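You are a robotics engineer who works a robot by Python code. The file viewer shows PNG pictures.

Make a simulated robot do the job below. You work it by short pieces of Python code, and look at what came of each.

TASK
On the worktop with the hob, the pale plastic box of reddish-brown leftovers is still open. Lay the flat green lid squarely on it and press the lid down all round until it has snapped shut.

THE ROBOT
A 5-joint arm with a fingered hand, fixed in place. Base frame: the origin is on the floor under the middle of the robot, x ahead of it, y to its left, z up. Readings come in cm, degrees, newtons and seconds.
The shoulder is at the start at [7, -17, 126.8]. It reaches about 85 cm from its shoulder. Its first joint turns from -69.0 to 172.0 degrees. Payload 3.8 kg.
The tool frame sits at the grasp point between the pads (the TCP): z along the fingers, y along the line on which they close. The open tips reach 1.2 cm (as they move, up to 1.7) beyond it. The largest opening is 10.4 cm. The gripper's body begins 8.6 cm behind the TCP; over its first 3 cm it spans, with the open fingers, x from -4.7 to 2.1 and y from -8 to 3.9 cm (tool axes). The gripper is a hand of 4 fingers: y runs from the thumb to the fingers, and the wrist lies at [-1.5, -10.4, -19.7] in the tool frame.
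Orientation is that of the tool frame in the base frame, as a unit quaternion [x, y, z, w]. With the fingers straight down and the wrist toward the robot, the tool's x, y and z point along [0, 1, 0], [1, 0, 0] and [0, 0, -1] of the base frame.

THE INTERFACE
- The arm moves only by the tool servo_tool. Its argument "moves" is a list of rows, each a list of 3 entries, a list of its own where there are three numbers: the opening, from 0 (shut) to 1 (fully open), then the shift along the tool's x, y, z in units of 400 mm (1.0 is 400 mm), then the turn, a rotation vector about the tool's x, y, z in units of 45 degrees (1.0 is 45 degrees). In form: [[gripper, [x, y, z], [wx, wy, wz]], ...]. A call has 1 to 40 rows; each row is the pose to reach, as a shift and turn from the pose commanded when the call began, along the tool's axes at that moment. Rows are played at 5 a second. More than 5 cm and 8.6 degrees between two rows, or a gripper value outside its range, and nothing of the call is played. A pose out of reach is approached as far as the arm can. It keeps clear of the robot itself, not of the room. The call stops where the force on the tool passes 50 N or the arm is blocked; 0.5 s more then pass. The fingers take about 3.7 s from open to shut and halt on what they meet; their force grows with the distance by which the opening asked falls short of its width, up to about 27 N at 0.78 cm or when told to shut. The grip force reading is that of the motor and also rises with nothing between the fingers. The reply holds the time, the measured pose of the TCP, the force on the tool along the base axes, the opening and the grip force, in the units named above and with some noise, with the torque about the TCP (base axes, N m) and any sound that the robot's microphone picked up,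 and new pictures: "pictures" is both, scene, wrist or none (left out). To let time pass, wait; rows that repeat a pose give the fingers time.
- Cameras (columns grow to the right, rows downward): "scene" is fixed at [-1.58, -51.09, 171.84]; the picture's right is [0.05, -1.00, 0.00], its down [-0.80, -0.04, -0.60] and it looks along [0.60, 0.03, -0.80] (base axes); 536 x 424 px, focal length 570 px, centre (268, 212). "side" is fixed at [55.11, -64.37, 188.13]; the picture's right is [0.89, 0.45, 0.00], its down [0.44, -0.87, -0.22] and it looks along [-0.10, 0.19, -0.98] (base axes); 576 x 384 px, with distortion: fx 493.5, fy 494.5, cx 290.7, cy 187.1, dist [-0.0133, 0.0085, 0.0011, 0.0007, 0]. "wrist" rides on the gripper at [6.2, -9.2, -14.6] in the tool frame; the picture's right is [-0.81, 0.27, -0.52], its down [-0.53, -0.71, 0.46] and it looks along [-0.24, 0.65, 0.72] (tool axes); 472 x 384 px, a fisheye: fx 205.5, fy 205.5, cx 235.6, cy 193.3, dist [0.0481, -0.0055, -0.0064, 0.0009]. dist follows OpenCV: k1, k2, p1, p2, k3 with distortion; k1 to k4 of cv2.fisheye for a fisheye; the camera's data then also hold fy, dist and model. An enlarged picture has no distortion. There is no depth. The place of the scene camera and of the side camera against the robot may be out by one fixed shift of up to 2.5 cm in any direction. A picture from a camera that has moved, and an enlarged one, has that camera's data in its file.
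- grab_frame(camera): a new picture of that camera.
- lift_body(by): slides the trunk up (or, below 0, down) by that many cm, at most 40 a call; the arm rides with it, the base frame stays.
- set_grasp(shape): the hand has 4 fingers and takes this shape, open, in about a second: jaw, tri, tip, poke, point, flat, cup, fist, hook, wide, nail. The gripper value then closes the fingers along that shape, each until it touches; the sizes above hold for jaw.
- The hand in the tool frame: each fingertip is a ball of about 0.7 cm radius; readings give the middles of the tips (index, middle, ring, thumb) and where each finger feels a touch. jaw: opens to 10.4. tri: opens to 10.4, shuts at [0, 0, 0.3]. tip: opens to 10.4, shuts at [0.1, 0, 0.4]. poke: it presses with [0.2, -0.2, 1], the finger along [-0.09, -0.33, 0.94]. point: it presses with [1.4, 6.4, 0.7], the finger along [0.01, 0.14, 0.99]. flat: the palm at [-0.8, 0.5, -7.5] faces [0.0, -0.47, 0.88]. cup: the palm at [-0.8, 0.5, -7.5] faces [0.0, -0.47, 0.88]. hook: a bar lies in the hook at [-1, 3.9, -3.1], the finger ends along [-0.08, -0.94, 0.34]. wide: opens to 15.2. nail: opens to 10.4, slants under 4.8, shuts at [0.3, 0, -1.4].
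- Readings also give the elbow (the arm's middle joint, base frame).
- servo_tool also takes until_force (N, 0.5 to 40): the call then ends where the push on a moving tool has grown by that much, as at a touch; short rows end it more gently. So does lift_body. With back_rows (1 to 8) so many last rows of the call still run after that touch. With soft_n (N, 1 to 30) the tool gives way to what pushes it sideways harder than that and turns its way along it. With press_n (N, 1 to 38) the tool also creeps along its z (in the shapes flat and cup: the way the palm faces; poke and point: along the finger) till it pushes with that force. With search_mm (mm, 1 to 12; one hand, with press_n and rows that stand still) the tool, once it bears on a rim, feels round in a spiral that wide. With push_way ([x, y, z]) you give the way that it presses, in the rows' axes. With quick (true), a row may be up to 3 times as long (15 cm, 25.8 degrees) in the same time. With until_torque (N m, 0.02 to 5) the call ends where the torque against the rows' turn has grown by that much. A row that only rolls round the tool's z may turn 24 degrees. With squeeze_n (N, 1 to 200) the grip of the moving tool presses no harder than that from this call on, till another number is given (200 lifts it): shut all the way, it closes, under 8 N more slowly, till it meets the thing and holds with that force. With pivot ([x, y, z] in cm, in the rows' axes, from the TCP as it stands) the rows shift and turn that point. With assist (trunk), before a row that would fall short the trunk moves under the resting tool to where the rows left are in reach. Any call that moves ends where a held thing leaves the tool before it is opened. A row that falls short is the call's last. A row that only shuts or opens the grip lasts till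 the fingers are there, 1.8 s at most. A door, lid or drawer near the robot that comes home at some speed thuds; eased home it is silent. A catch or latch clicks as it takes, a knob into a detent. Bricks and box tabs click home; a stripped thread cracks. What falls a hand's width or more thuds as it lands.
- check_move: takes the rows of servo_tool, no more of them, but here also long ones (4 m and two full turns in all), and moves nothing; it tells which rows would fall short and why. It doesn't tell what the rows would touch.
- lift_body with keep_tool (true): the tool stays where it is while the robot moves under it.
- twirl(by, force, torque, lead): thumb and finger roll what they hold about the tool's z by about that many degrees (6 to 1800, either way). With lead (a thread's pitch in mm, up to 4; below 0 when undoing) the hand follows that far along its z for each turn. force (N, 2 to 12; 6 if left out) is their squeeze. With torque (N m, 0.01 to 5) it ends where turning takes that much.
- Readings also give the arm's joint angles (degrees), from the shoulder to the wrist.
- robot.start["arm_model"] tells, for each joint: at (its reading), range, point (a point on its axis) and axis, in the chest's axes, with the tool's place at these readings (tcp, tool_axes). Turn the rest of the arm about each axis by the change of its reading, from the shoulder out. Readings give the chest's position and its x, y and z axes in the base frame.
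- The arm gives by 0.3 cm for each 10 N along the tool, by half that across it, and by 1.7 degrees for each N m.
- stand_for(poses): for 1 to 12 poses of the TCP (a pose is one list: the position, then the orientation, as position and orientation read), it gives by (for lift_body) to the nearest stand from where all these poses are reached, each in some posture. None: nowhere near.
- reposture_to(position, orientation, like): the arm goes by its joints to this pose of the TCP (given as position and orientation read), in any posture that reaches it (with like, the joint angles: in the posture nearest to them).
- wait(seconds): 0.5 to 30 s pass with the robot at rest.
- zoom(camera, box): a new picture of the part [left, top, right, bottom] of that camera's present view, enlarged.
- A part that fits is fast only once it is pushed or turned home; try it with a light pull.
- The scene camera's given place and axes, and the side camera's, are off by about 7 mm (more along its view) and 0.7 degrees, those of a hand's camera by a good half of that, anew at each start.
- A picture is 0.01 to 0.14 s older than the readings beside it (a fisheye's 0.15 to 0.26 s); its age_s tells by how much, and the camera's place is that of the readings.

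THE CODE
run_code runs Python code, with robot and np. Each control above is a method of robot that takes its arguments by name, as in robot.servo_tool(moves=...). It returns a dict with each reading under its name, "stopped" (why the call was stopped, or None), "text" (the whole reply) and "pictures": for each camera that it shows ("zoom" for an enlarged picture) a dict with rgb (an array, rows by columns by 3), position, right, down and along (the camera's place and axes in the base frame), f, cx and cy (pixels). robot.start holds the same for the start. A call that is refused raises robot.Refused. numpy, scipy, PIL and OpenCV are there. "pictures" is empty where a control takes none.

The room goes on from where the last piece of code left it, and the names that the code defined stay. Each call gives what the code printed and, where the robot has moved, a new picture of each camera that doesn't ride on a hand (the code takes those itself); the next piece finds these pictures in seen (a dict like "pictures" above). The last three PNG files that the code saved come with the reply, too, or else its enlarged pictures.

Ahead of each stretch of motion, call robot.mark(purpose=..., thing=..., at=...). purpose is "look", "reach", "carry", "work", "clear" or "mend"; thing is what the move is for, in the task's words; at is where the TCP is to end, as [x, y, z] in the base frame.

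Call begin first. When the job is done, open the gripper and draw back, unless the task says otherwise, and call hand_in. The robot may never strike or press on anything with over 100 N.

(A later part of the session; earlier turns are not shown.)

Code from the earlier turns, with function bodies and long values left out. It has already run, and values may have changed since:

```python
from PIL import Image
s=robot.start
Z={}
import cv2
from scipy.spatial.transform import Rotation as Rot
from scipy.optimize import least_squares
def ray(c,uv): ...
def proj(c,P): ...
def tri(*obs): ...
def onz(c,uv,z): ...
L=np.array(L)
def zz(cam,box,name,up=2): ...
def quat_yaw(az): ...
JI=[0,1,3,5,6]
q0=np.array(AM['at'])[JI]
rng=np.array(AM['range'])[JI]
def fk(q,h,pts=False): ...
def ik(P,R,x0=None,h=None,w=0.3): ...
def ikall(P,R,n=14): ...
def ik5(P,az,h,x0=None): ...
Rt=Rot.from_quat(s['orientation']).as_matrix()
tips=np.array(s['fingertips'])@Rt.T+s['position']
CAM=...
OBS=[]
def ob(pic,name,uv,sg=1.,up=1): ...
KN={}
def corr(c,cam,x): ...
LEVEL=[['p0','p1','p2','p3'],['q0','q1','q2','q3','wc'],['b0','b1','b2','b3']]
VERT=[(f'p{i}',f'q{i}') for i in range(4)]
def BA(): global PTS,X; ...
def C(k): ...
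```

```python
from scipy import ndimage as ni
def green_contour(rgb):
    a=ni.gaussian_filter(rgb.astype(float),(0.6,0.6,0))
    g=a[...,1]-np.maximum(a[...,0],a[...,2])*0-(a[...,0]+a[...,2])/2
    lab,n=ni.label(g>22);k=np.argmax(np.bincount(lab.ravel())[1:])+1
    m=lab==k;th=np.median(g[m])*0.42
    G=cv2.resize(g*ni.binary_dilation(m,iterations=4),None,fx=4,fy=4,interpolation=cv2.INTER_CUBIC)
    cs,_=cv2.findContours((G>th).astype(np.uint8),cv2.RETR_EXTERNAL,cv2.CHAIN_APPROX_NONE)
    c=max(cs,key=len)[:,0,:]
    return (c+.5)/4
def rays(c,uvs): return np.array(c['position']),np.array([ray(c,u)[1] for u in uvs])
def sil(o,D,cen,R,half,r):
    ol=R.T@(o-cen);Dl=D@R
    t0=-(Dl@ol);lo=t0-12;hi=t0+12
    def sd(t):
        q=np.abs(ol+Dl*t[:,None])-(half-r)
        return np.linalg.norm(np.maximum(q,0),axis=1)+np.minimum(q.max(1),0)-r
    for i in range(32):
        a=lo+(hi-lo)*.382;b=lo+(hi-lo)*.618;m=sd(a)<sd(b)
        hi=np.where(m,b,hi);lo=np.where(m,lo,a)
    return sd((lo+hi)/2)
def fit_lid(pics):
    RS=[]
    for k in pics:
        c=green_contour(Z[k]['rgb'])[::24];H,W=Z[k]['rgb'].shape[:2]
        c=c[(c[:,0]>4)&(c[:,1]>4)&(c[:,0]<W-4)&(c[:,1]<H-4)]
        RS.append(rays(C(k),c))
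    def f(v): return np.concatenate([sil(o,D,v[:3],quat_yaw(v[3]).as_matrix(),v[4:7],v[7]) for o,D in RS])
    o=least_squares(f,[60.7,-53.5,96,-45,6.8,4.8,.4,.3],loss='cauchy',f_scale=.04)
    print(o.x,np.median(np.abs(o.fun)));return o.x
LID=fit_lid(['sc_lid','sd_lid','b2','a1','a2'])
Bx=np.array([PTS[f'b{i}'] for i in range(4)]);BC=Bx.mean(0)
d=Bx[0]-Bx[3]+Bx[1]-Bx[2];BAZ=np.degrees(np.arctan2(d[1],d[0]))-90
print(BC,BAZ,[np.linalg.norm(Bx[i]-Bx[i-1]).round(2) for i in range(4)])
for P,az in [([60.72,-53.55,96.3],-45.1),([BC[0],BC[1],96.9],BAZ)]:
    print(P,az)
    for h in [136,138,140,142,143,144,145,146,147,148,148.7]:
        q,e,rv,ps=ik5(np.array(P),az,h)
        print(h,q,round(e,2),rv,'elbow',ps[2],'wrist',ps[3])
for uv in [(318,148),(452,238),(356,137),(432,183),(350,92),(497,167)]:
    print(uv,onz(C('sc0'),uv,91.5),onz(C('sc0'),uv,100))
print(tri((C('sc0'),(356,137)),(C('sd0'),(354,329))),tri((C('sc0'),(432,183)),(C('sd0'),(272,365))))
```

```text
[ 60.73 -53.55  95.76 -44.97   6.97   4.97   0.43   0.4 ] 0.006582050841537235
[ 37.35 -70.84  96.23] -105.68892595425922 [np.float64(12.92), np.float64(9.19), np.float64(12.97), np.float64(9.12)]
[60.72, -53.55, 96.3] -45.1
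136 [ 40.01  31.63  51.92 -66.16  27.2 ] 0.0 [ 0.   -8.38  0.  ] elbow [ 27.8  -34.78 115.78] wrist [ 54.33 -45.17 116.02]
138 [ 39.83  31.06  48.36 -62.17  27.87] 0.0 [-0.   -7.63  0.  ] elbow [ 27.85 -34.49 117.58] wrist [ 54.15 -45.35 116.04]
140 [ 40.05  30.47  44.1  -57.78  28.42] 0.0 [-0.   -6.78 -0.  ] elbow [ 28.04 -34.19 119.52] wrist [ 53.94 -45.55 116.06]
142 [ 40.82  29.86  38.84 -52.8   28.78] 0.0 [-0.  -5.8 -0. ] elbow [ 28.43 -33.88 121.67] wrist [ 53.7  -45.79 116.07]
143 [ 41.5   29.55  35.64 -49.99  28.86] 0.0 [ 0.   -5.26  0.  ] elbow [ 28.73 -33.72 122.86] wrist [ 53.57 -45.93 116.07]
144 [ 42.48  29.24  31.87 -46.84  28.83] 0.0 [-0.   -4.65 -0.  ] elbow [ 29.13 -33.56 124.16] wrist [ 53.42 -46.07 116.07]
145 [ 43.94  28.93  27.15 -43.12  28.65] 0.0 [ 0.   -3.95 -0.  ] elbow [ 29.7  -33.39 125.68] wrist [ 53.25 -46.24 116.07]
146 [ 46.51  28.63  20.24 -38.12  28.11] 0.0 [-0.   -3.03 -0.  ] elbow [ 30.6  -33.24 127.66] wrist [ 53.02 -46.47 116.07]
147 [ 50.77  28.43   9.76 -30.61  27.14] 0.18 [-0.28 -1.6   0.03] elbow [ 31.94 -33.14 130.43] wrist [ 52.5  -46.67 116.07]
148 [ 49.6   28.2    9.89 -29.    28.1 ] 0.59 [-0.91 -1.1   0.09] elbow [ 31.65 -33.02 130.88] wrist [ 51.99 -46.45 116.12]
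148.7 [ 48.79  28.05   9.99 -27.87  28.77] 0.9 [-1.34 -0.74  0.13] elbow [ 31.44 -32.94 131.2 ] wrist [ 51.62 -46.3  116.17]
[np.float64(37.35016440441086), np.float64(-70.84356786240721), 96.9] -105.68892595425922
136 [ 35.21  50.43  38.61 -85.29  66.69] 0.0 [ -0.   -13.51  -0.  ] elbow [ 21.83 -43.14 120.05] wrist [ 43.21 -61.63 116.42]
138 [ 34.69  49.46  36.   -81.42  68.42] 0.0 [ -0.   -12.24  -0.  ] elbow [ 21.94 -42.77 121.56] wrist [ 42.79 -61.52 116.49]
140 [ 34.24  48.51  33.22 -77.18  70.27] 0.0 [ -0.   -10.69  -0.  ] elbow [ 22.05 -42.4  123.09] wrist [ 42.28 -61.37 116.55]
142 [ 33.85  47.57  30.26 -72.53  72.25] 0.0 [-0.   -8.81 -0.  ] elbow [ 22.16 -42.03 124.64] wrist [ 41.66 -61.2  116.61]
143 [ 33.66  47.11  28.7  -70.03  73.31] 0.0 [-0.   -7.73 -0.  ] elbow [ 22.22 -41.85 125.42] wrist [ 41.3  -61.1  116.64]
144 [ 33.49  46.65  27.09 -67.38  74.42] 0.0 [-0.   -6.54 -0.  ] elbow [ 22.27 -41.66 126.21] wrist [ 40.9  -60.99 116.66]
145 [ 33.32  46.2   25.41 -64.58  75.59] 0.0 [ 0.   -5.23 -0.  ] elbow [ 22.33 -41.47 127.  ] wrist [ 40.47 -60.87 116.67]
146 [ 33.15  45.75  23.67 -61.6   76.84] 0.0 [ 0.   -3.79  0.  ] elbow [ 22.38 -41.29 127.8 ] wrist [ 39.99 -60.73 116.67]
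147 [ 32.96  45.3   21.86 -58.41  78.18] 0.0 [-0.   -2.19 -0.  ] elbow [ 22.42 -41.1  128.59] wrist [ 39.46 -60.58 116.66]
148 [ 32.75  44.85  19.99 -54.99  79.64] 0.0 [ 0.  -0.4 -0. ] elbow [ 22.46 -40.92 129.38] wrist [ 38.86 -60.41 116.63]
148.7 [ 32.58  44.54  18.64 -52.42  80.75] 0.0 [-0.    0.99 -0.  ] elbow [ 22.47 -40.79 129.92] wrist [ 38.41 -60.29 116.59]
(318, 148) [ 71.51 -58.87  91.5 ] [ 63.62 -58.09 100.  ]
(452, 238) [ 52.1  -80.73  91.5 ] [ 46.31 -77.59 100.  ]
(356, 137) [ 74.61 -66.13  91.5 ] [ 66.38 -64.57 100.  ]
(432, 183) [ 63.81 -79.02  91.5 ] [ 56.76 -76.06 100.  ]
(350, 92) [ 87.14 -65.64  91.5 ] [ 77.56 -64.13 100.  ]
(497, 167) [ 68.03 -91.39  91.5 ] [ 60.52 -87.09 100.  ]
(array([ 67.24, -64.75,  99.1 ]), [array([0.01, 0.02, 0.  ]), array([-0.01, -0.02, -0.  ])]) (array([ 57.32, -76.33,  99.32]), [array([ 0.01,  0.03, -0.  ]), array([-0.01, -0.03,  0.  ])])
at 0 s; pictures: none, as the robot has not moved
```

```python
Pc,rr=tri((C('sc0'),(318,148)),(C('sd0'),(379,305)),(C('b2'),(432/2,140/2)));print(Pc,rr,quat_yaw(-45).as_matrix().T@(Pc-LID[:3]))
def show(r):
    print({k:r[k] for k in r if k not in('pictures','text','chest axes')})
robot.mark(purpose='reach',thing='flat green lid',at=[60.9,-53.3,96.4])
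r=robot.lift_body(by=21.5,keep_tool=True);show(r)
r=robot.set_grasp(shape='wide');show(r)
def pose(r): return np.array(r['position']),Rot.from_quat(r['orientation']).as_matrix()
def qof(r): return np.array(r['joint angles'])[JI],r['chest position'][2]
def mkrows(P0,R0_,lst):
    return [[float(g),list(map(float,R0_.T@(P-P0)/40)),list(map(float,np.degrees(Rot.from_matrix(R0_.T@R).as_rotvec())/45))] for g,P,R in lst]
q,h=qof(r);print(fk(q,h),pose(r))
```

```text
[ 70.52 -58.72  92.32] [array([ 0.12, -0.06,  0.12]), array([-0.01,  0.01, -0.  ]), array([-0.11,  0.05, -0.12])] [ 3.27 10.58  3.44]
{'stopped': None, 'time_s': 3.7, 'position': [63.53, -15.13, 115.1], 'orientation': [0.706, 0.708, 0.002, -0.001], 'force': [0.2, -0.5, -0.2], 'torque': [-0.04, 0.03, -0.01], 'opening': 10.36, 'gripper_force': 0.1, 'shape': 'jaw', 'fingertips': [[0.56, 5.82, 0.34], [-1.17, 5.91, 0.39], [-2.74, 5.89, -0.04], [0.03, -5.95, 0.21]], 'joint angles': [33.1, -0.3, 0.0, 91.1, 0.0, -87.0, 0.0], 'elbow': [27.9, -16.97, 121.64], 'trunk travel left (down, up)': [-93.5, 0.5], 'chest position': [-0.02, -0.01, 148.31]}
{'stopped': None, 'time_s': 4.6, 'position': [63.59, -15.05, 115.21], 'orientation': [0.706, 0.708, 0.003, -0.001], 'force': [-0.4, -0.3, 0.0], 'torque': [0.01, 0.01, -0.01], 'opening': 15.02, 'gripper_force': 0.1, 'shape': 'wide', 'fingertips': [[0.64, 8.24, -1.33], [-1.06, 8.15, -1.29], [-2.8, 7.93, -1.3], [-0.06, -8.27, -1.37]], 'joint angles': [33.1, -0.3, 0.0, 91.1, 0.0, -87.1, 0.0], 'elbow': [27.9, -16.97, 121.64], 'trunk travel left (down, up)': [-93.5, 0.5], 'chest position': [-0.01, -0.02, 148.3]}
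(array([ 63.55, -15.16, 115.28]), array([[-0.,  1.,  0.],
       [ 1.,  0.,  0.],
       [ 0.,  0., -1.]])) (array([ 63.59, -15.05, 115.21]), array([[-0.  ,  1.  ,  0.  ],
       [ 1.  ,  0.  ,  0.01],
       [ 0.01,  0.  , -1.  ]]))
at 5 s; pictures: scene, side
```

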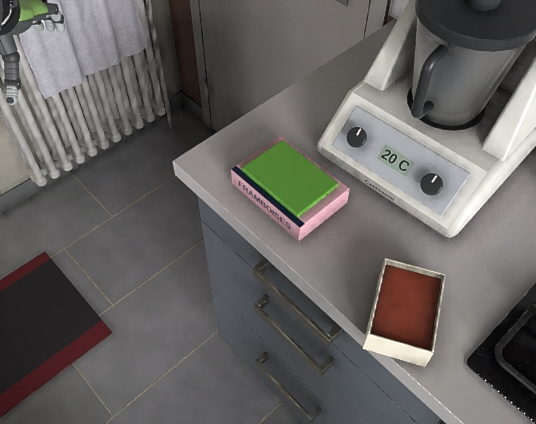

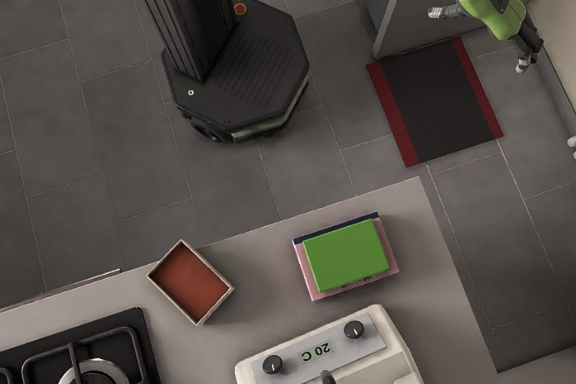

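```python
Rl=quat_yaw(LID[3]).as_matrix()
G=LID[:3]+Rl[:,0]*0.3;G[2]=100.2
def bez(pts,t):
    pts=[np.array(p,float) for p in pts]
    while len(pts)>1:pts=[a+(b-a)*t for a,b in zip(pts,pts[1:])]
    return pts[0]
def ease(t):return 0.5*t+0.5*t*t*(3-2*t)
Pn,Rn=pose(r)
lst=[];qq=q.copy();N=15
for i in range(1,N+1):
    t=ease(i/N);P=bez([Pn,[63,-30,113],G+[0,1,8],G],t)
    az=LID[3]*(P[1]-Pn[1])/(G[1]-Pn[1])
    qq,e,rv,ps=ik5(P,az,h,qq);lst.append((1-0.24*t,*fk(qq,h)));print(P,qq,rv,round(e,2))
rows=mkrows(Pn,Rn,lst)
print(robot.check_move(moves=rows)['text'])
```

```text
[ 63.51 -16.86 114.93] [ 32.77   1.46  90.97 -86.78   1.67] [-0.   -0.22 -0.  ] 0.0
[ 63.4  -19.29 114.54] [ 32.3    3.94  90.85 -86.34   3.59] [ 0.   -1.17  0.  ] 0.0
[ 63.23 -22.28 114.02] [ 31.79   6.96  90.28 -85.62   5.99] [-0.   -2.32 -0.  ] 0.0
[ 63.02 -25.74 113.36] [ 31.33  10.39  89.   -84.54   8.8 ] [-0.   -3.61 -0.  ] 0.0
[ 62.77 -29.54 112.55] [ 31.01  14.01  86.79 -83.01  11.89] [-0.   -4.92 -0.  ] 0.0
[ 62.49 -33.52 111.59] [ 30.95  17.58  83.49 -80.97  15.09] [-0.   -6.14  0.  ] 0.0
[ 62.19 -37.5  110.48] [ 31.23  20.85  79.06 -78.35  18.21] [-0.   -7.12 -0.  ] 0.0
[ 61.9  -41.28 109.24] [ 31.92  23.63  73.6  -75.14  21.07] [-0.   -7.75 -0.  ] 0.0
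[ 61.63 -44.69 107.9 ] [ 33.04  25.81  67.33 -71.35  23.53] [-0.   -7.96 -0.  ] 0.0
[ 61.39 -47.58 106.48] [ 34.52  27.39  60.53 -67.08  25.53] [-0.   -7.77 -0.  ] 0.0
[ 61.2  -49.86 105.04] [ 36.26  28.4   53.54 -62.46  27.03] [-0.   -7.24  0.  ] 0.0
[ 61.07 -51.51 103.63] [ 38.14  28.95  46.68 -57.71  28.03] [ 0.   -6.49  0.  ] 0.0
[ 60.99 -52.56 102.3 ] [ 40.01  29.14  40.24 -53.06  28.59] [ 0.   -5.65  0.  ] 0.0
[ 60.95 -53.12 101.14] [ 41.79  29.09  34.47 -48.77  28.78] [ 0.   -4.83  0.  ] 0.0
[ 60.94 -53.34 100.2 ] [ 43.36  28.92  29.62 -45.11  28.71] [-0.   -4.13  0.  ] 0.0
every row is in reach
fingertips at the last pose, as now bent (base frame): [[67.3, -58.7, 101.5], [66.1, -59.9, 101.7], [64.7, -60.9, 101.8], [55.0, -47.6, 101.7]]
at 5 s; pictures: scene, side
```

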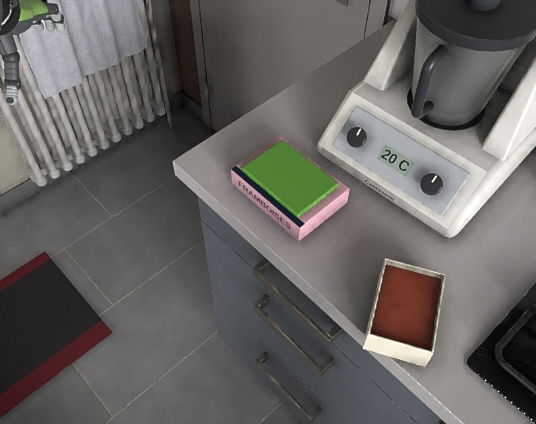

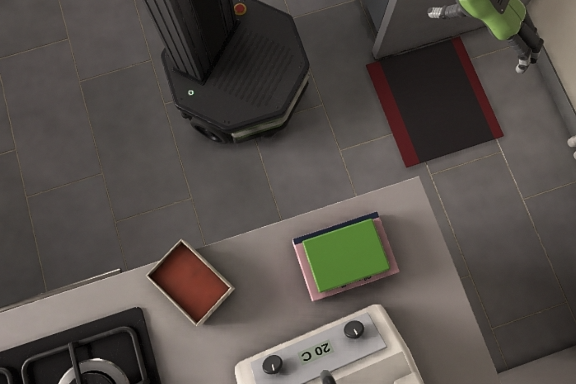

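```python
def grab(cam,box,name):
    Z[name]=robot.zoom(camera=cam,box=box)['pictures']['zoom'];CAM[name]=cam;return Z[name]
def save(name,up=2,pts=None,fn=None):
    im=cv2.resize(Z[name]['rgb'],None,fx=up,fy=up,interpolation=cv2.INTER_CUBIC)
    if pts is not None:
        for u in proj(C(name),pts)*up: cv2.drawMarker(im,tuple(int(round(a)) for a in u),(255,0,0),cv2.MARKER_CROSS,10,1)
    Image.fromarray(im).save((fn or name)+'.png')
def tipsw(r):
    P,R=pose(r);return np.array(r['fingertips'])@R.T+P
CMD=[Pn,Rn]
r=robot.servo_tool(moves=rows,pictures='wrist');show(r);CMD=list(lst[-1][1:]);r1=r
Z['w1']=robot.grab_frame(camera='wrist')['pictures']['wrist'];CAM['w1']='wrist'
grab('scene',[215,100,365,240],'c1');grab('side',[280,190,420,320],'c2');grab('wrist',[150,150,340,340],'c3')
pp=np.r_[tipsw(r),[PTS[f'p{i}'] for i in range(4)]]
for k in['c1','c2','c3']:save(k,2,pp);print(proj(C(k),pp)*2)
```

```text
{'stopped': None, 'time_s': 8.1, 'position': [61.02, -53.46, 100.24], 'orientation': [0.923, 0.383, -0.034, 0.013], 'force': [0.4, 0.0, 0.7], 'torque': [0.0, 0.04, 0.03], 'opening': 11.83, 'gripper_force': 13.0, 'shape': 'wide', 'fingertips': [[0.62, 6.37, -0.18], [-1.12, 6.33, 0.11], [-2.72, 6.55, -0.33], [0.03, -6.26, -0.09]], 'joint angles': [43.5, 29.0, 0.0, 29.6, 0.0, -45.3, 28.5], 'elbow': [29.58, -33.31, 128.6], "joints allow a turn about the tool's z of": [0.0, 0.0], 'trunk travel left (down, up)': [-93.5, 0.5], 'chest position': [0.0, -0.04, 148.3]}
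[[684.41 218.78]
 [728.67 257.43]
 [777.31 270.08]
 [365.67 469.4 ]
 [179.22 419.63]
 [478.93 215.66]
 [897.08 536.98]
 [596.63 775.5 ]]
[[671.64 572.75]
 [613.97 590.69]
 [568.41 614.98]
 [508.59 173.16]
 [734.77 126.59]
 [865.35 481.58]
 [355.53 653.53]
 [235.59 289.96]]
[[ 472.13  133.92]
 [ 515.33  174.53]
 [ 570.61  192.32]
 [ 326.74  644.02]
 [-147.57  463.42]
 [ 157.89   77.56]
 [ 577.46  372.38]
 [ 507.22  775.28]]
at 8 s; pictures: scene, side, c1.png, c2.png, c3.png
```

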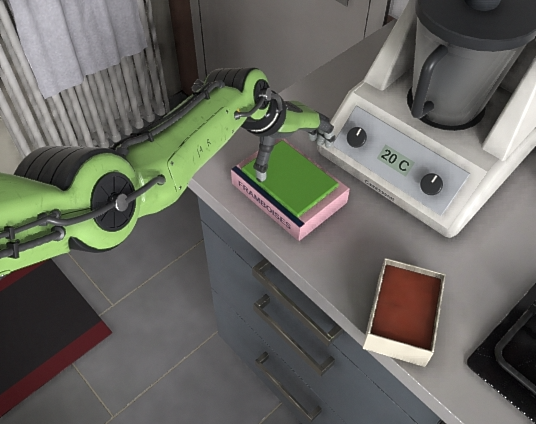

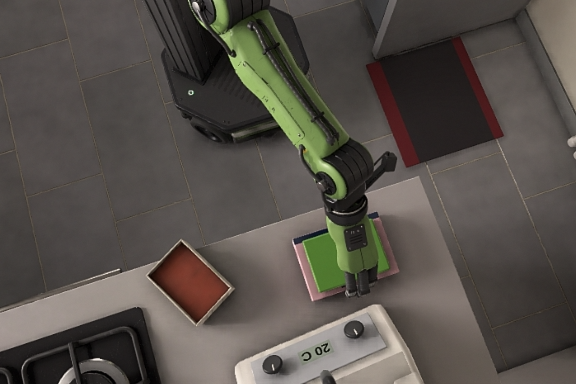

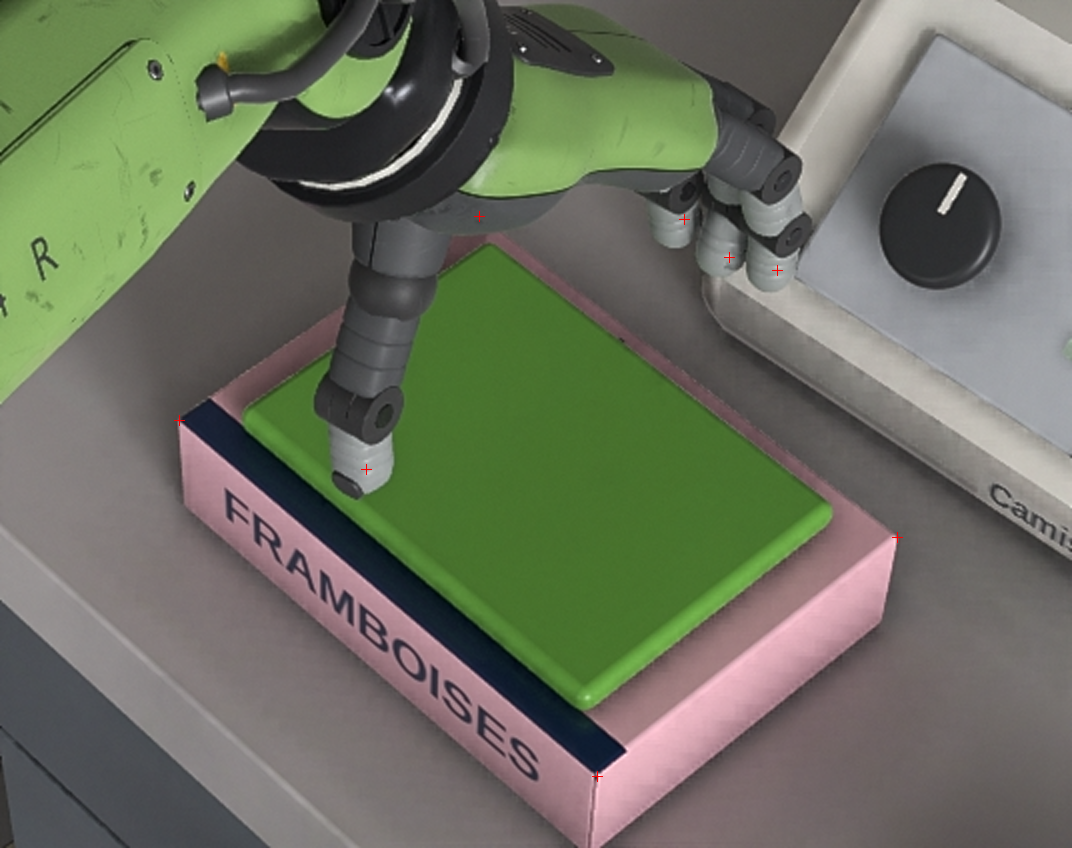

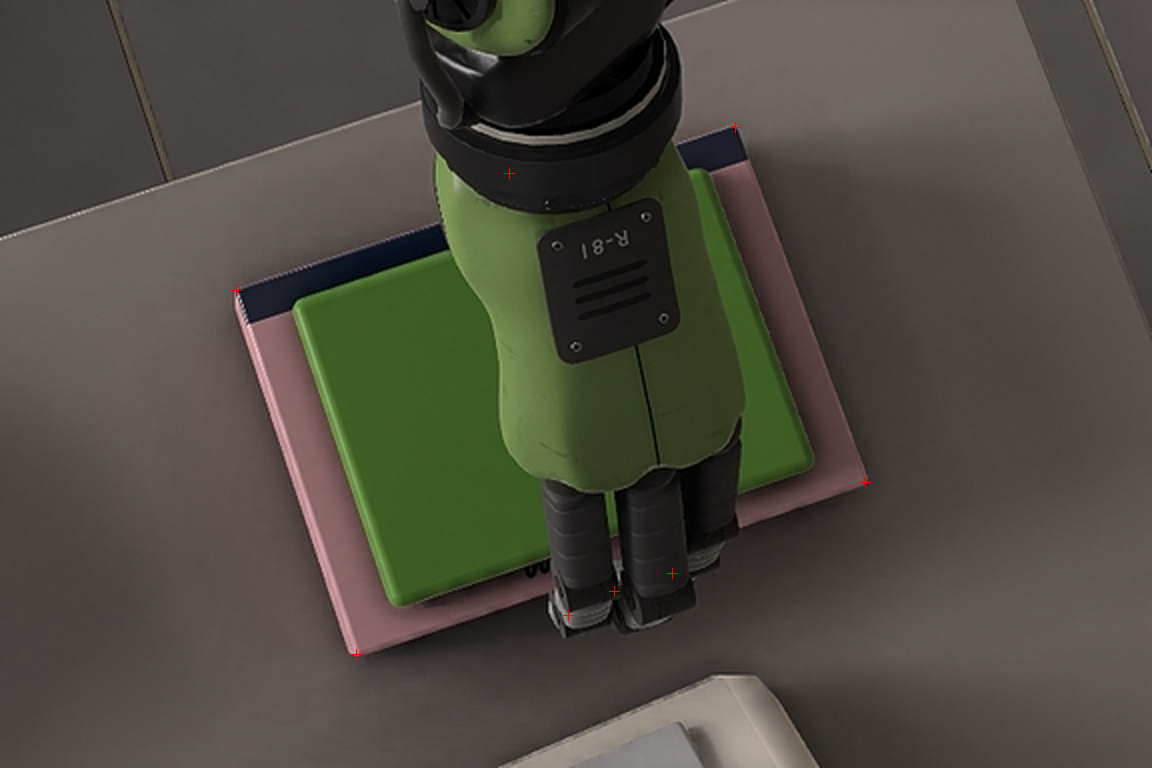

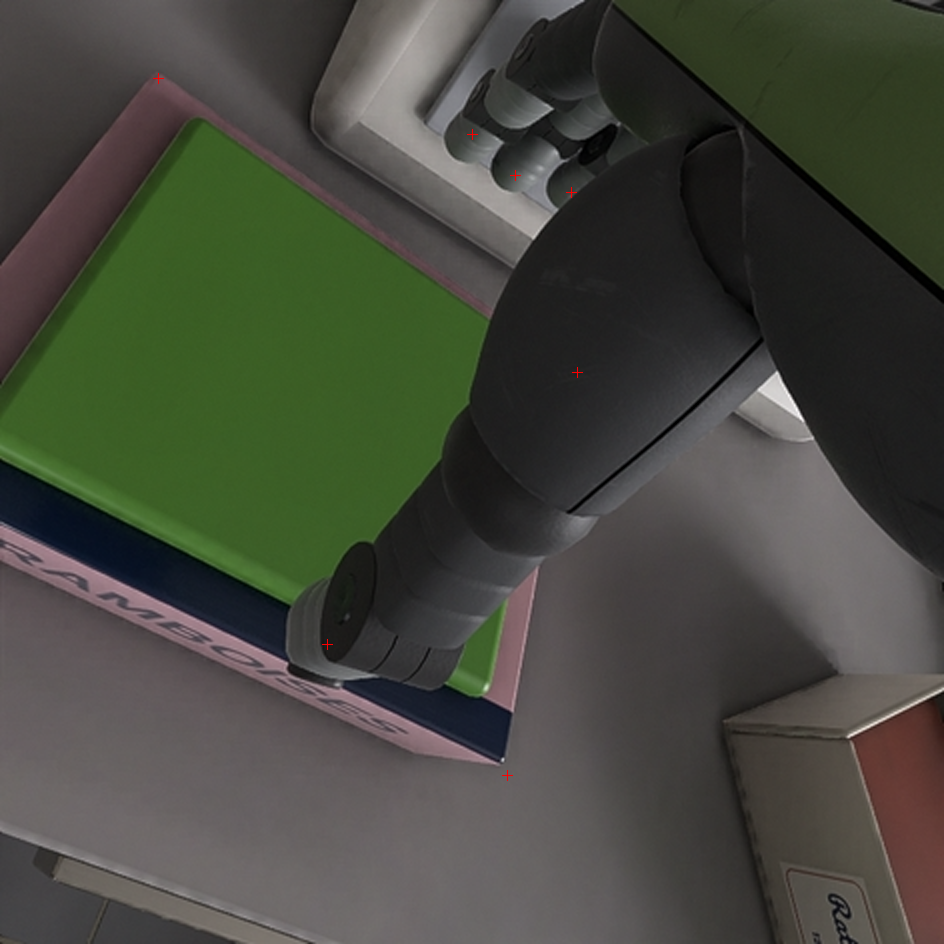

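```python
grab('wrist',[280,265,370,384],'c4');grab('wrist',[95,150,290,330],'c5')
save('c4',2,Bx);save('c5',2,[PTS[k] for k in['p0','p1','p3','q0','q3']]);save('w1',2)
print(proj(C('c4'),Bx)*2,proj(C('c5'),[PTS[k] for k in['p0','p1','p3','q0','q3']])*2)
```

```text
[[374.91 248.46]
 [488.19 193.56]
 [651.2  641.08]
 [549.46 817.15]] [[179.48 473.02]
 [466.62 110.31]
 [795.   766.18]
 [167.42 501.36]
 [713.9  753.6 ]]
at 8 s; pictures: c4.png, c5.png, w1.png
```

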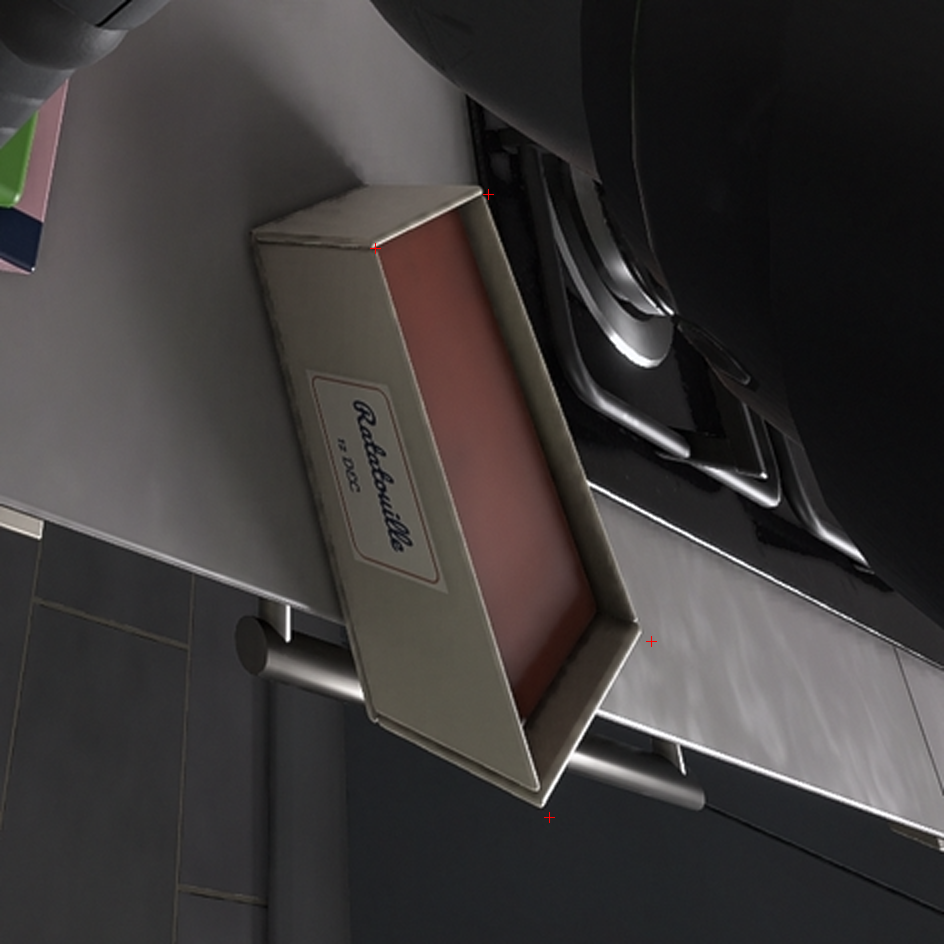

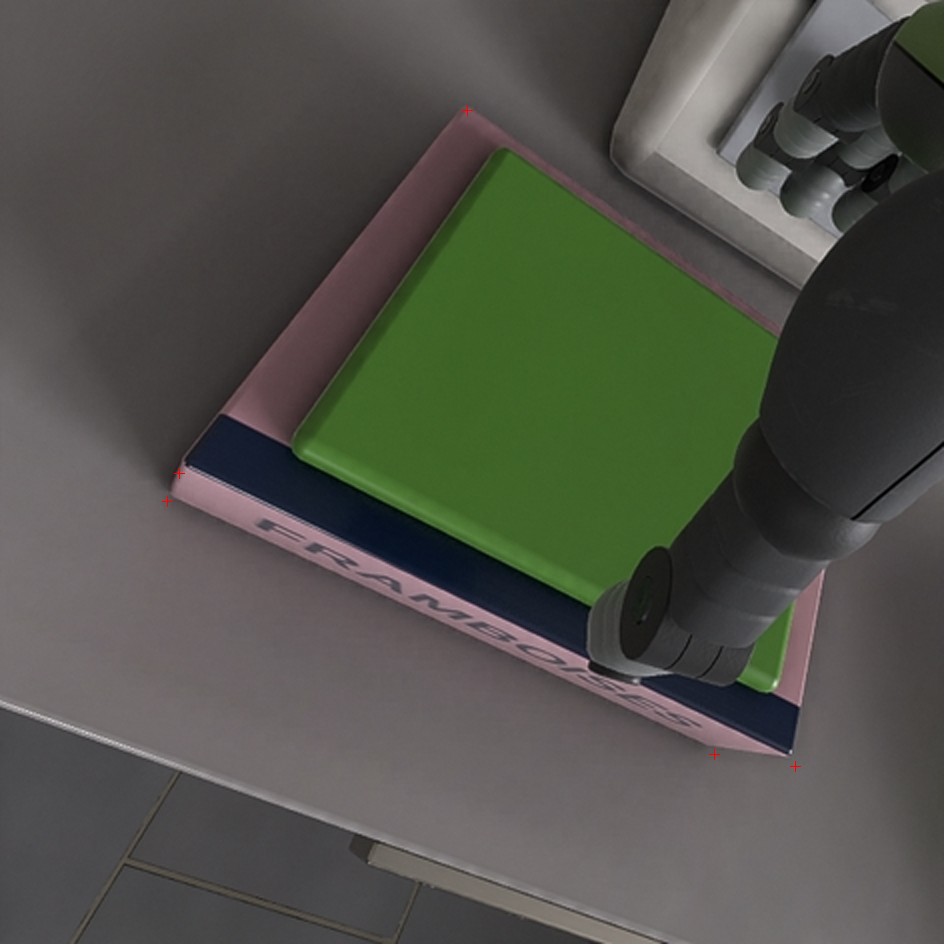

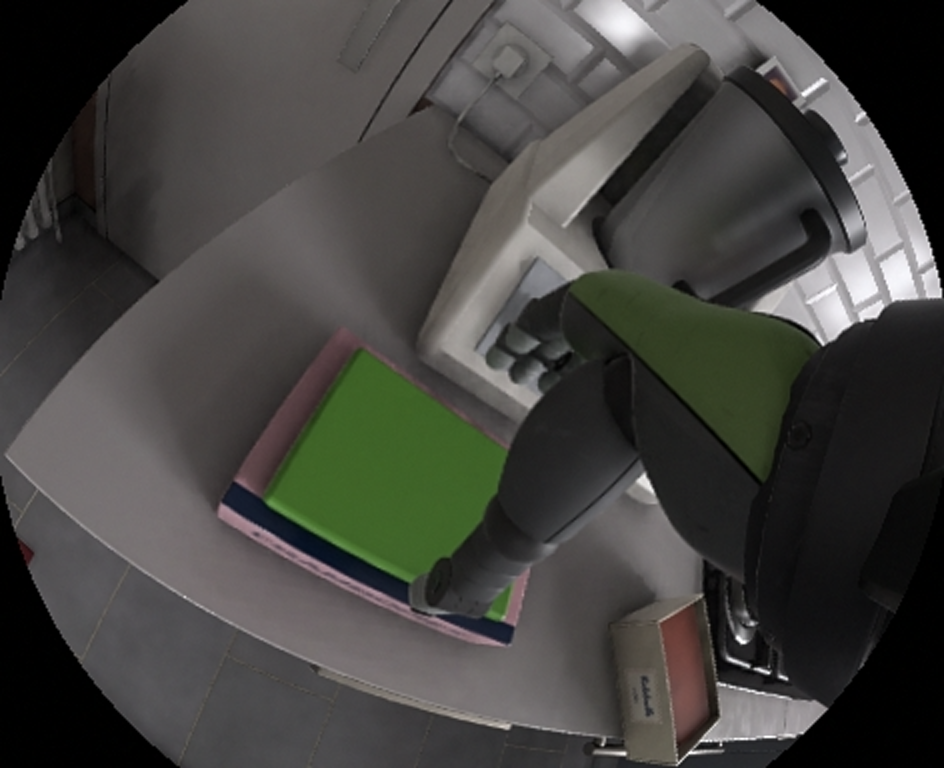

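```python
t1=tipsw(r1)
for i in range(4):KN[f't1_{i}']=t1[i]
ob('c1','t1_0',(673,222),3,2);ob('c1','t1_1',(721,252),3,2);ob('c1','t1_2',(772,266),3,2);ob('c1','t1_3',(362,466),3,2)
ob('c3','t1_0',(472,137),2,2);ob('c3','t1_1',(518,167),2,2)
ob('c3','p1',(157,74),1.5,2);ob('c3','p3',(504,764),1,2);ob('c3','q3',(415,752),2,2)
ob('c5','p0',(184,464),1,2);ob('c5','p1',(465,106),1.5,2);ob('c5','q0',(169,494),1.5,2);ob('c5','p3',(792,756),1,2)
ob('w1','wc',(7,455),.7,2)
for i,uv in enumerate([(373,245),(481,187),(641,630),(541,807)]):ob('c4',f'b{i}',uv,1.5,2)
ob('c4','e0',(251,233),1.5,2);ob('c4','e3',(374,721),1.5,2);ob('sc_box','e3',(125,334),2);ob('sd_box','e0',(443,213),2)
LEVEL[1]+=['e0','e3'];VERT+=[('b0','e0'),('b3','e3')]
BA()
LID=fit_lid(['sc_lid','sd_lid','b2','a1','a2','c5'])
Bx=np.array([PTS[f'b{i}'] for i in range(4)]);BC=Bx.mean(0)
d=Bx[0]-Bx[3]+Bx[1]-Bx[2];BAZ=np.degrees(np.arctan2(d[1],d[0]))-90
print(BC,BAZ,[np.linalg.norm(Bx[i]-Bx[i-1]).round(2) for i in range(4)])
Rl=quat_yaw(LID[3]).as_matrix();print((t1-LID[:3])@Rl)
Rb=quat_yaw(BAZ).as_matrix()
for k,uv in [('sc_box',(0,168)),('sc_box',(285,424)),('c4',(0,250)),('c4',(170,310)),('c4',(300,356)),('sd_box',(160,113)),('sd_box',(300,70))]:
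    print(k,(onz(C(k),uv,PTS['wc'][2])-BC)@Rb)
```

```text
sd_box b0 [-3.94  0.57]
c3 t1_1 [-1.09  3.53]
[[ 0.07  0.31  0.61]
 [-0.31  0.48  0.39]
 [ 0.08  0.03 -0.74]
 [ 0.11  0.11 -0.42]
 [-0.01  0.1   0.2 ]
 [ 0.15 -0.2  -0.14]
 [-0.19 -1.01 -1.18]]
b0 [ 44.95 -68.49  95.91] [0.08 0.1  0.11]
b1 [ 42.5  -77.35  95.89] [0.09 0.13 0.11]
b2 [ 29.96 -73.83  95.9 ] [0.1  0.12 0.11]
b3 [ 32.41 -65.01  95.91] [0.09 0.09 0.11]
e0 [ 44.95 -68.5   91.14] [0.08 0.11 0.11]
e3 [ 32.39 -65.01  91.14] [0.09 0.09 0.11]
m0 [73.38  0.37  0.36] [0.4  0.38 0.48]
m1 [102.64  29.21   0.57] [0.49 0.48 0.48]
p0 [ 62.67 -43.56  94.96] [0.06 0.06 0.1 ]
p1 [ 71.07 -51.94  94.96] [0.07 0.07 0.1 ]
p2 [ 59.16 -63.89  94.97] [0.06 0.08 0.1 ]
p3 [ 50.75 -55.55  94.94] [0.05 0.07 0.1 ]
q0 [ 62.66 -43.55  91.16] [0.06 0.06 0.11]
q1 [ 71.08 -51.95  91.16] [0.08 0.08 0.11]
q2 [ 59.14 -63.9   91.13] [0.07 0.09 0.11]
q3 [ 50.75 -55.55  91.15] [0.05 0.07 0.11]
wc [ 67.5  -32.34  91.14] [0.09 0.1  0.11]
[ 60.89 -53.73  95.52 -44.82   6.98   4.98   0.17  -0.09] 0.009646513795653372
[ 37.46 -71.17  95.9 ] -105.60171497147954 [np.float64(13.01), np.float64(9.18), np.float64(13.03), np.float64(9.15)]
[[ 0.9   6.27 -4.84]
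 [-0.86  6.23 -4.68]
 [-2.42  6.44 -5.24]
 [ 0.33 -6.36 -4.82]]
sc_box [ -0.53 -11.67   4.76]
sc_box [-8.51  2.67  4.76]
c4 [  3.07 -17.88   4.76]
c4 [-4.06 -5.04  4.76]
c4 [-11.86   8.99   4.76]
sd_box [-8.09  1.89  4.76]
sd_box [-4.25 -4.74  4.76]
at 8 s; pictures: none, as the robot has not moved
```

```python
def fit_lid(pics,v0):
    RS=[]
    for k in pics:
        c=green_contour(Z[k]['rgb'])[::24];H,W=Z[k]['rgb'].shape[:2]
        c=c[(c[:,0]>4)&(c[:,1]>4)&(c[:,0]<W-4)&(c[:,1]<H-4)]
        RS.append(rays(C(k),c))
    def f(v): return np.concatenate([sil(o,D,v[:3],quat_yaw(v[3]).as_matrix(),v[4:7],v[7]) for o,D in RS])
    o=least_squares(f,v0,loss='cauchy',f_scale=.04)
    print(o.x,np.median(np.abs(o.fun)),o.cost);return o.x
LID=fit_lid(['sc_lid','sd_lid','b2','a1','a2','c5'],[60.89,-53.73,95.5,-44.8,7,5,.43,.4])
P0,R0c=CMD
lst=[(0.76,P0+[0,0,-dz],R0c) for dz in [1,2,3,3.7,4.1]]
print(robot.check_move(moves=mkrows(P0,R0c,lst))['text'])
```

```text
[ 60.89 -53.73  95.51 -44.84   7.     4.99   0.39   0.34] 0.011306902213991415 0.1814805585753488
would fall short: row 2, 3, 4, 5 (row 2: the arm is stretched; short by 1.1 cm and 0.0 degrees; the last pose is in reach with the trunk moved by -5.0 cm; with assist the robot looks for a place from which the rows are in reach)
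fingertips at the last pose, as now bent (base frame): [[65.9, -57.5, 96.2], [64.7, -58.7, 96.2], [63.7, -59.9, 96.7], [56.6, -49.1, 96.3]]
at 8 s; pictures: scene, side
```

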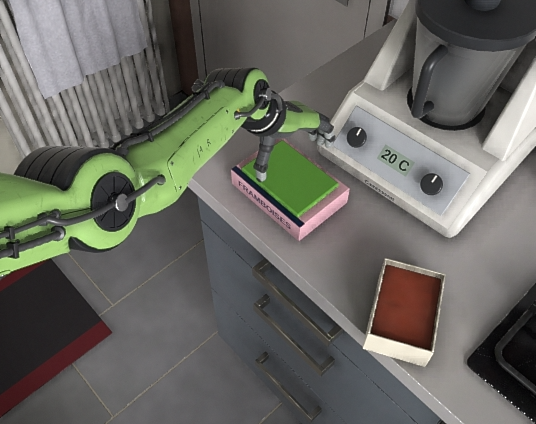

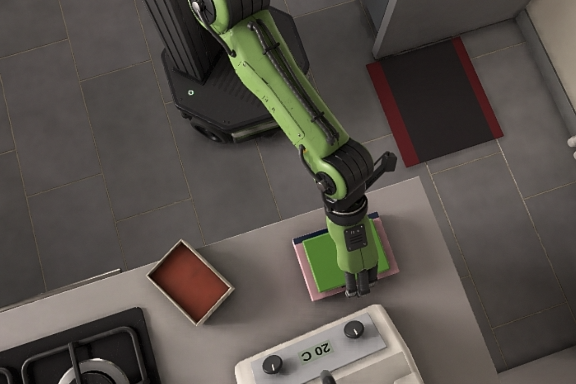

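```python
robot.mark(purpose='reach',thing='flat green lid',at=[61.0,-53.45,96.1])
r=robot.lift_body(by=-4.15,until_force=3);show(r)
print(tipsw(r),(tipsw(r)-LID[:3])@Rl)
grab('scene',[225,125,355,235],'d1');grab('wrist',[150,150,330,330],'d2');save('d1');save('d2')
```

```text
{'stopped': None, 'time_s': 11.2, 'position': [60.96, -53.51, 96.03], 'orientation': [0.923, 0.383, -0.034, 0.014], 'force': [0.0, -1.1, -0.4], 'torque': [-0.02, 0.03, -0.01], 'opening': 11.45, 'gripper_force': 0.2, 'shape': 'wide', 'fingertips': [[0.51, 6.34, 0.04], [-1.09, 6.54, 0.1], [-2.72, 6.55, -0.33], [-0.01, -6.56, -0.23]], 'joint angles': [43.8, 29.0, 0.0, 28.7, 0.0, -44.7, 28.4], 'elbow': [29.65, -33.39, 124.8], 'trunk travel left (down, up)': [-89.4, 4.6], 'chest position': [0.01, -0.0, 144.2]}
[[ 65.81 -57.63  95.95]
 [ 64.82 -58.9   96.01]
 [ 63.7  -60.04  96.56]
 [ 56.32 -48.87  96.26]] [[ 0.7   6.23 -0.44]
 [-0.9   6.43 -0.5 ]
 [-2.49  6.44 -1.05]
 [ 0.22 -6.67 -0.75]]
at 11 s; pictures: scene, side, d1.png, d2.png
```

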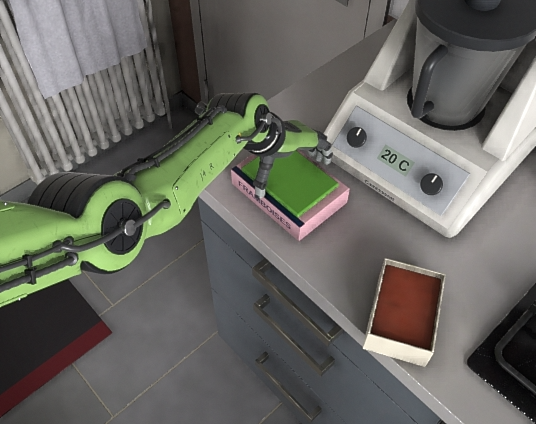

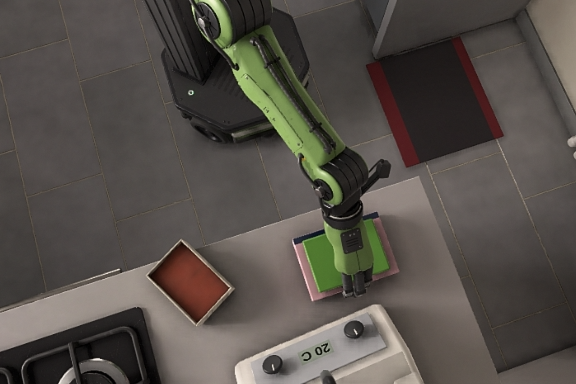

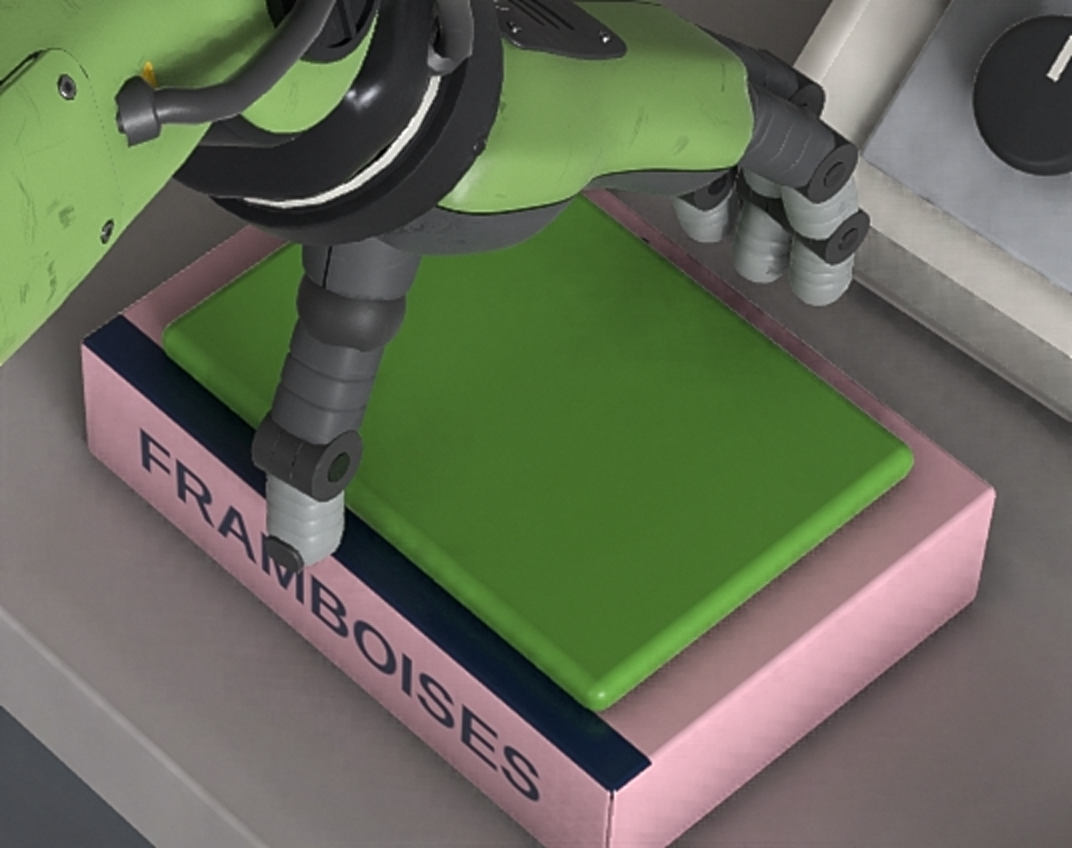

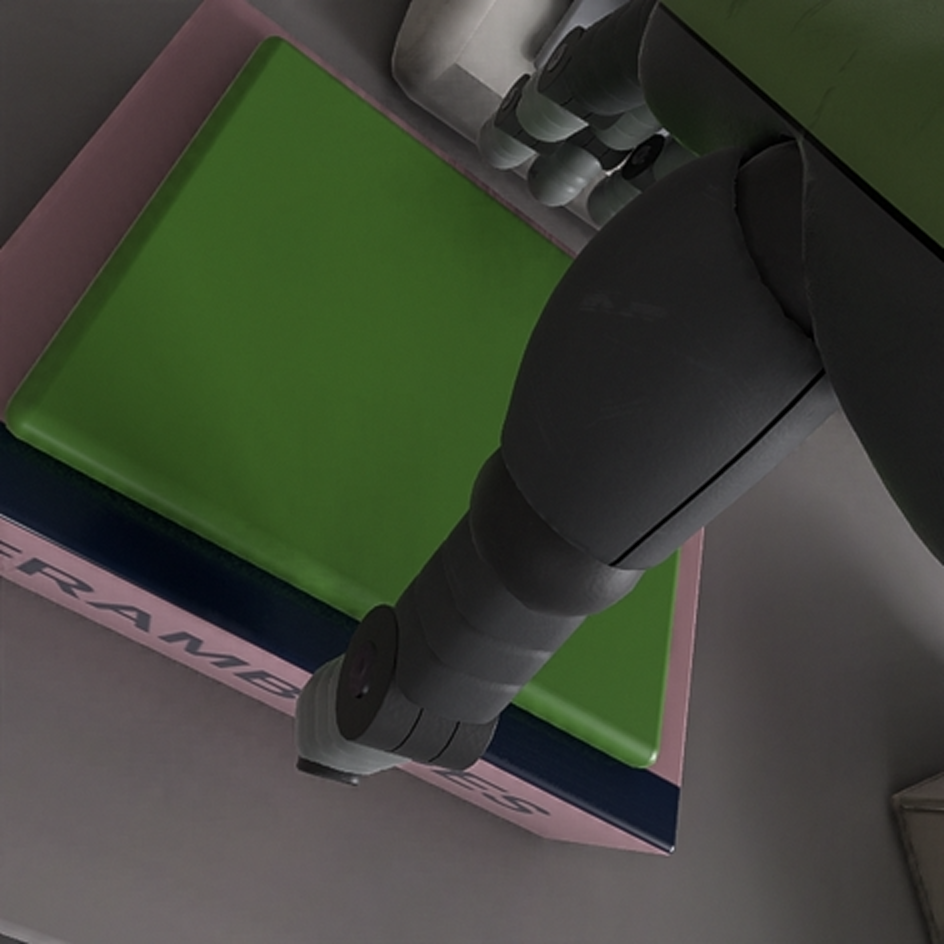

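```python
r=robot.servo_tool(moves=[[0.58,[0,0,0],[0,0,0]]]*3,squeeze_n=12);show(r)
print(tipsw(r),(tipsw(r)-LID[:3])@Rl)
grab('scene',[225,125,355,235],'d1');grab('wrist',[150,150,330,330],'d2');save('d1');save('d2')
```

```text
{'stopped': None, 'time_s': 12.6, 'position': [61.11, -53.47, 96.23], 'orientation': [0.923, 0.383, -0.035, 0.013], 'force': [0.7, -0.8, 1.6], 'mean force': [0.13, -0.08, 0.9], 'torque': [0.04, 0.11, -0.05], 'opening': 9.32, 'gripper_force': 12.0, 'shape': 'wide', 'fingertips': [[0.58, 5.18, 0.49], [-1.08, 5.2, 0.37], [-2.71, 5.11, 0.04], [0.02, -5.78, 0.17]], 'touch': [[0.63, 4.72, 0.36], [-1.11, 4.63, 0.46], [-2.64, 4.71, 0.36], [0.05, -5.26, 0.31]], 'joint angles': [44.0, 29.0, 0.0, 28.6, 0.0, -44.9, 28.3], 'elbow': [29.89, -33.32, 124.98], "joints allow a turn about the tool's z of": [0.0, 0.0], 'trunk travel left (down, up)': [-89.4, 4.6], 'chest position': [0.01, 0.02, 144.2]}
[[ 65.16 -56.74  95.68]
 [ 64.01 -57.92  95.93]
 [ 62.82 -58.99  96.38]
 [ 57.02 -49.38  96.08]] [[ 0.87  5.15 -0.17]
 [-0.78  5.17 -0.42]
 [-2.38  5.08 -0.87]
 [ 0.36 -5.81 -0.56]]
at 13 s; pictures: scene, side, d1.png, d2.png
```

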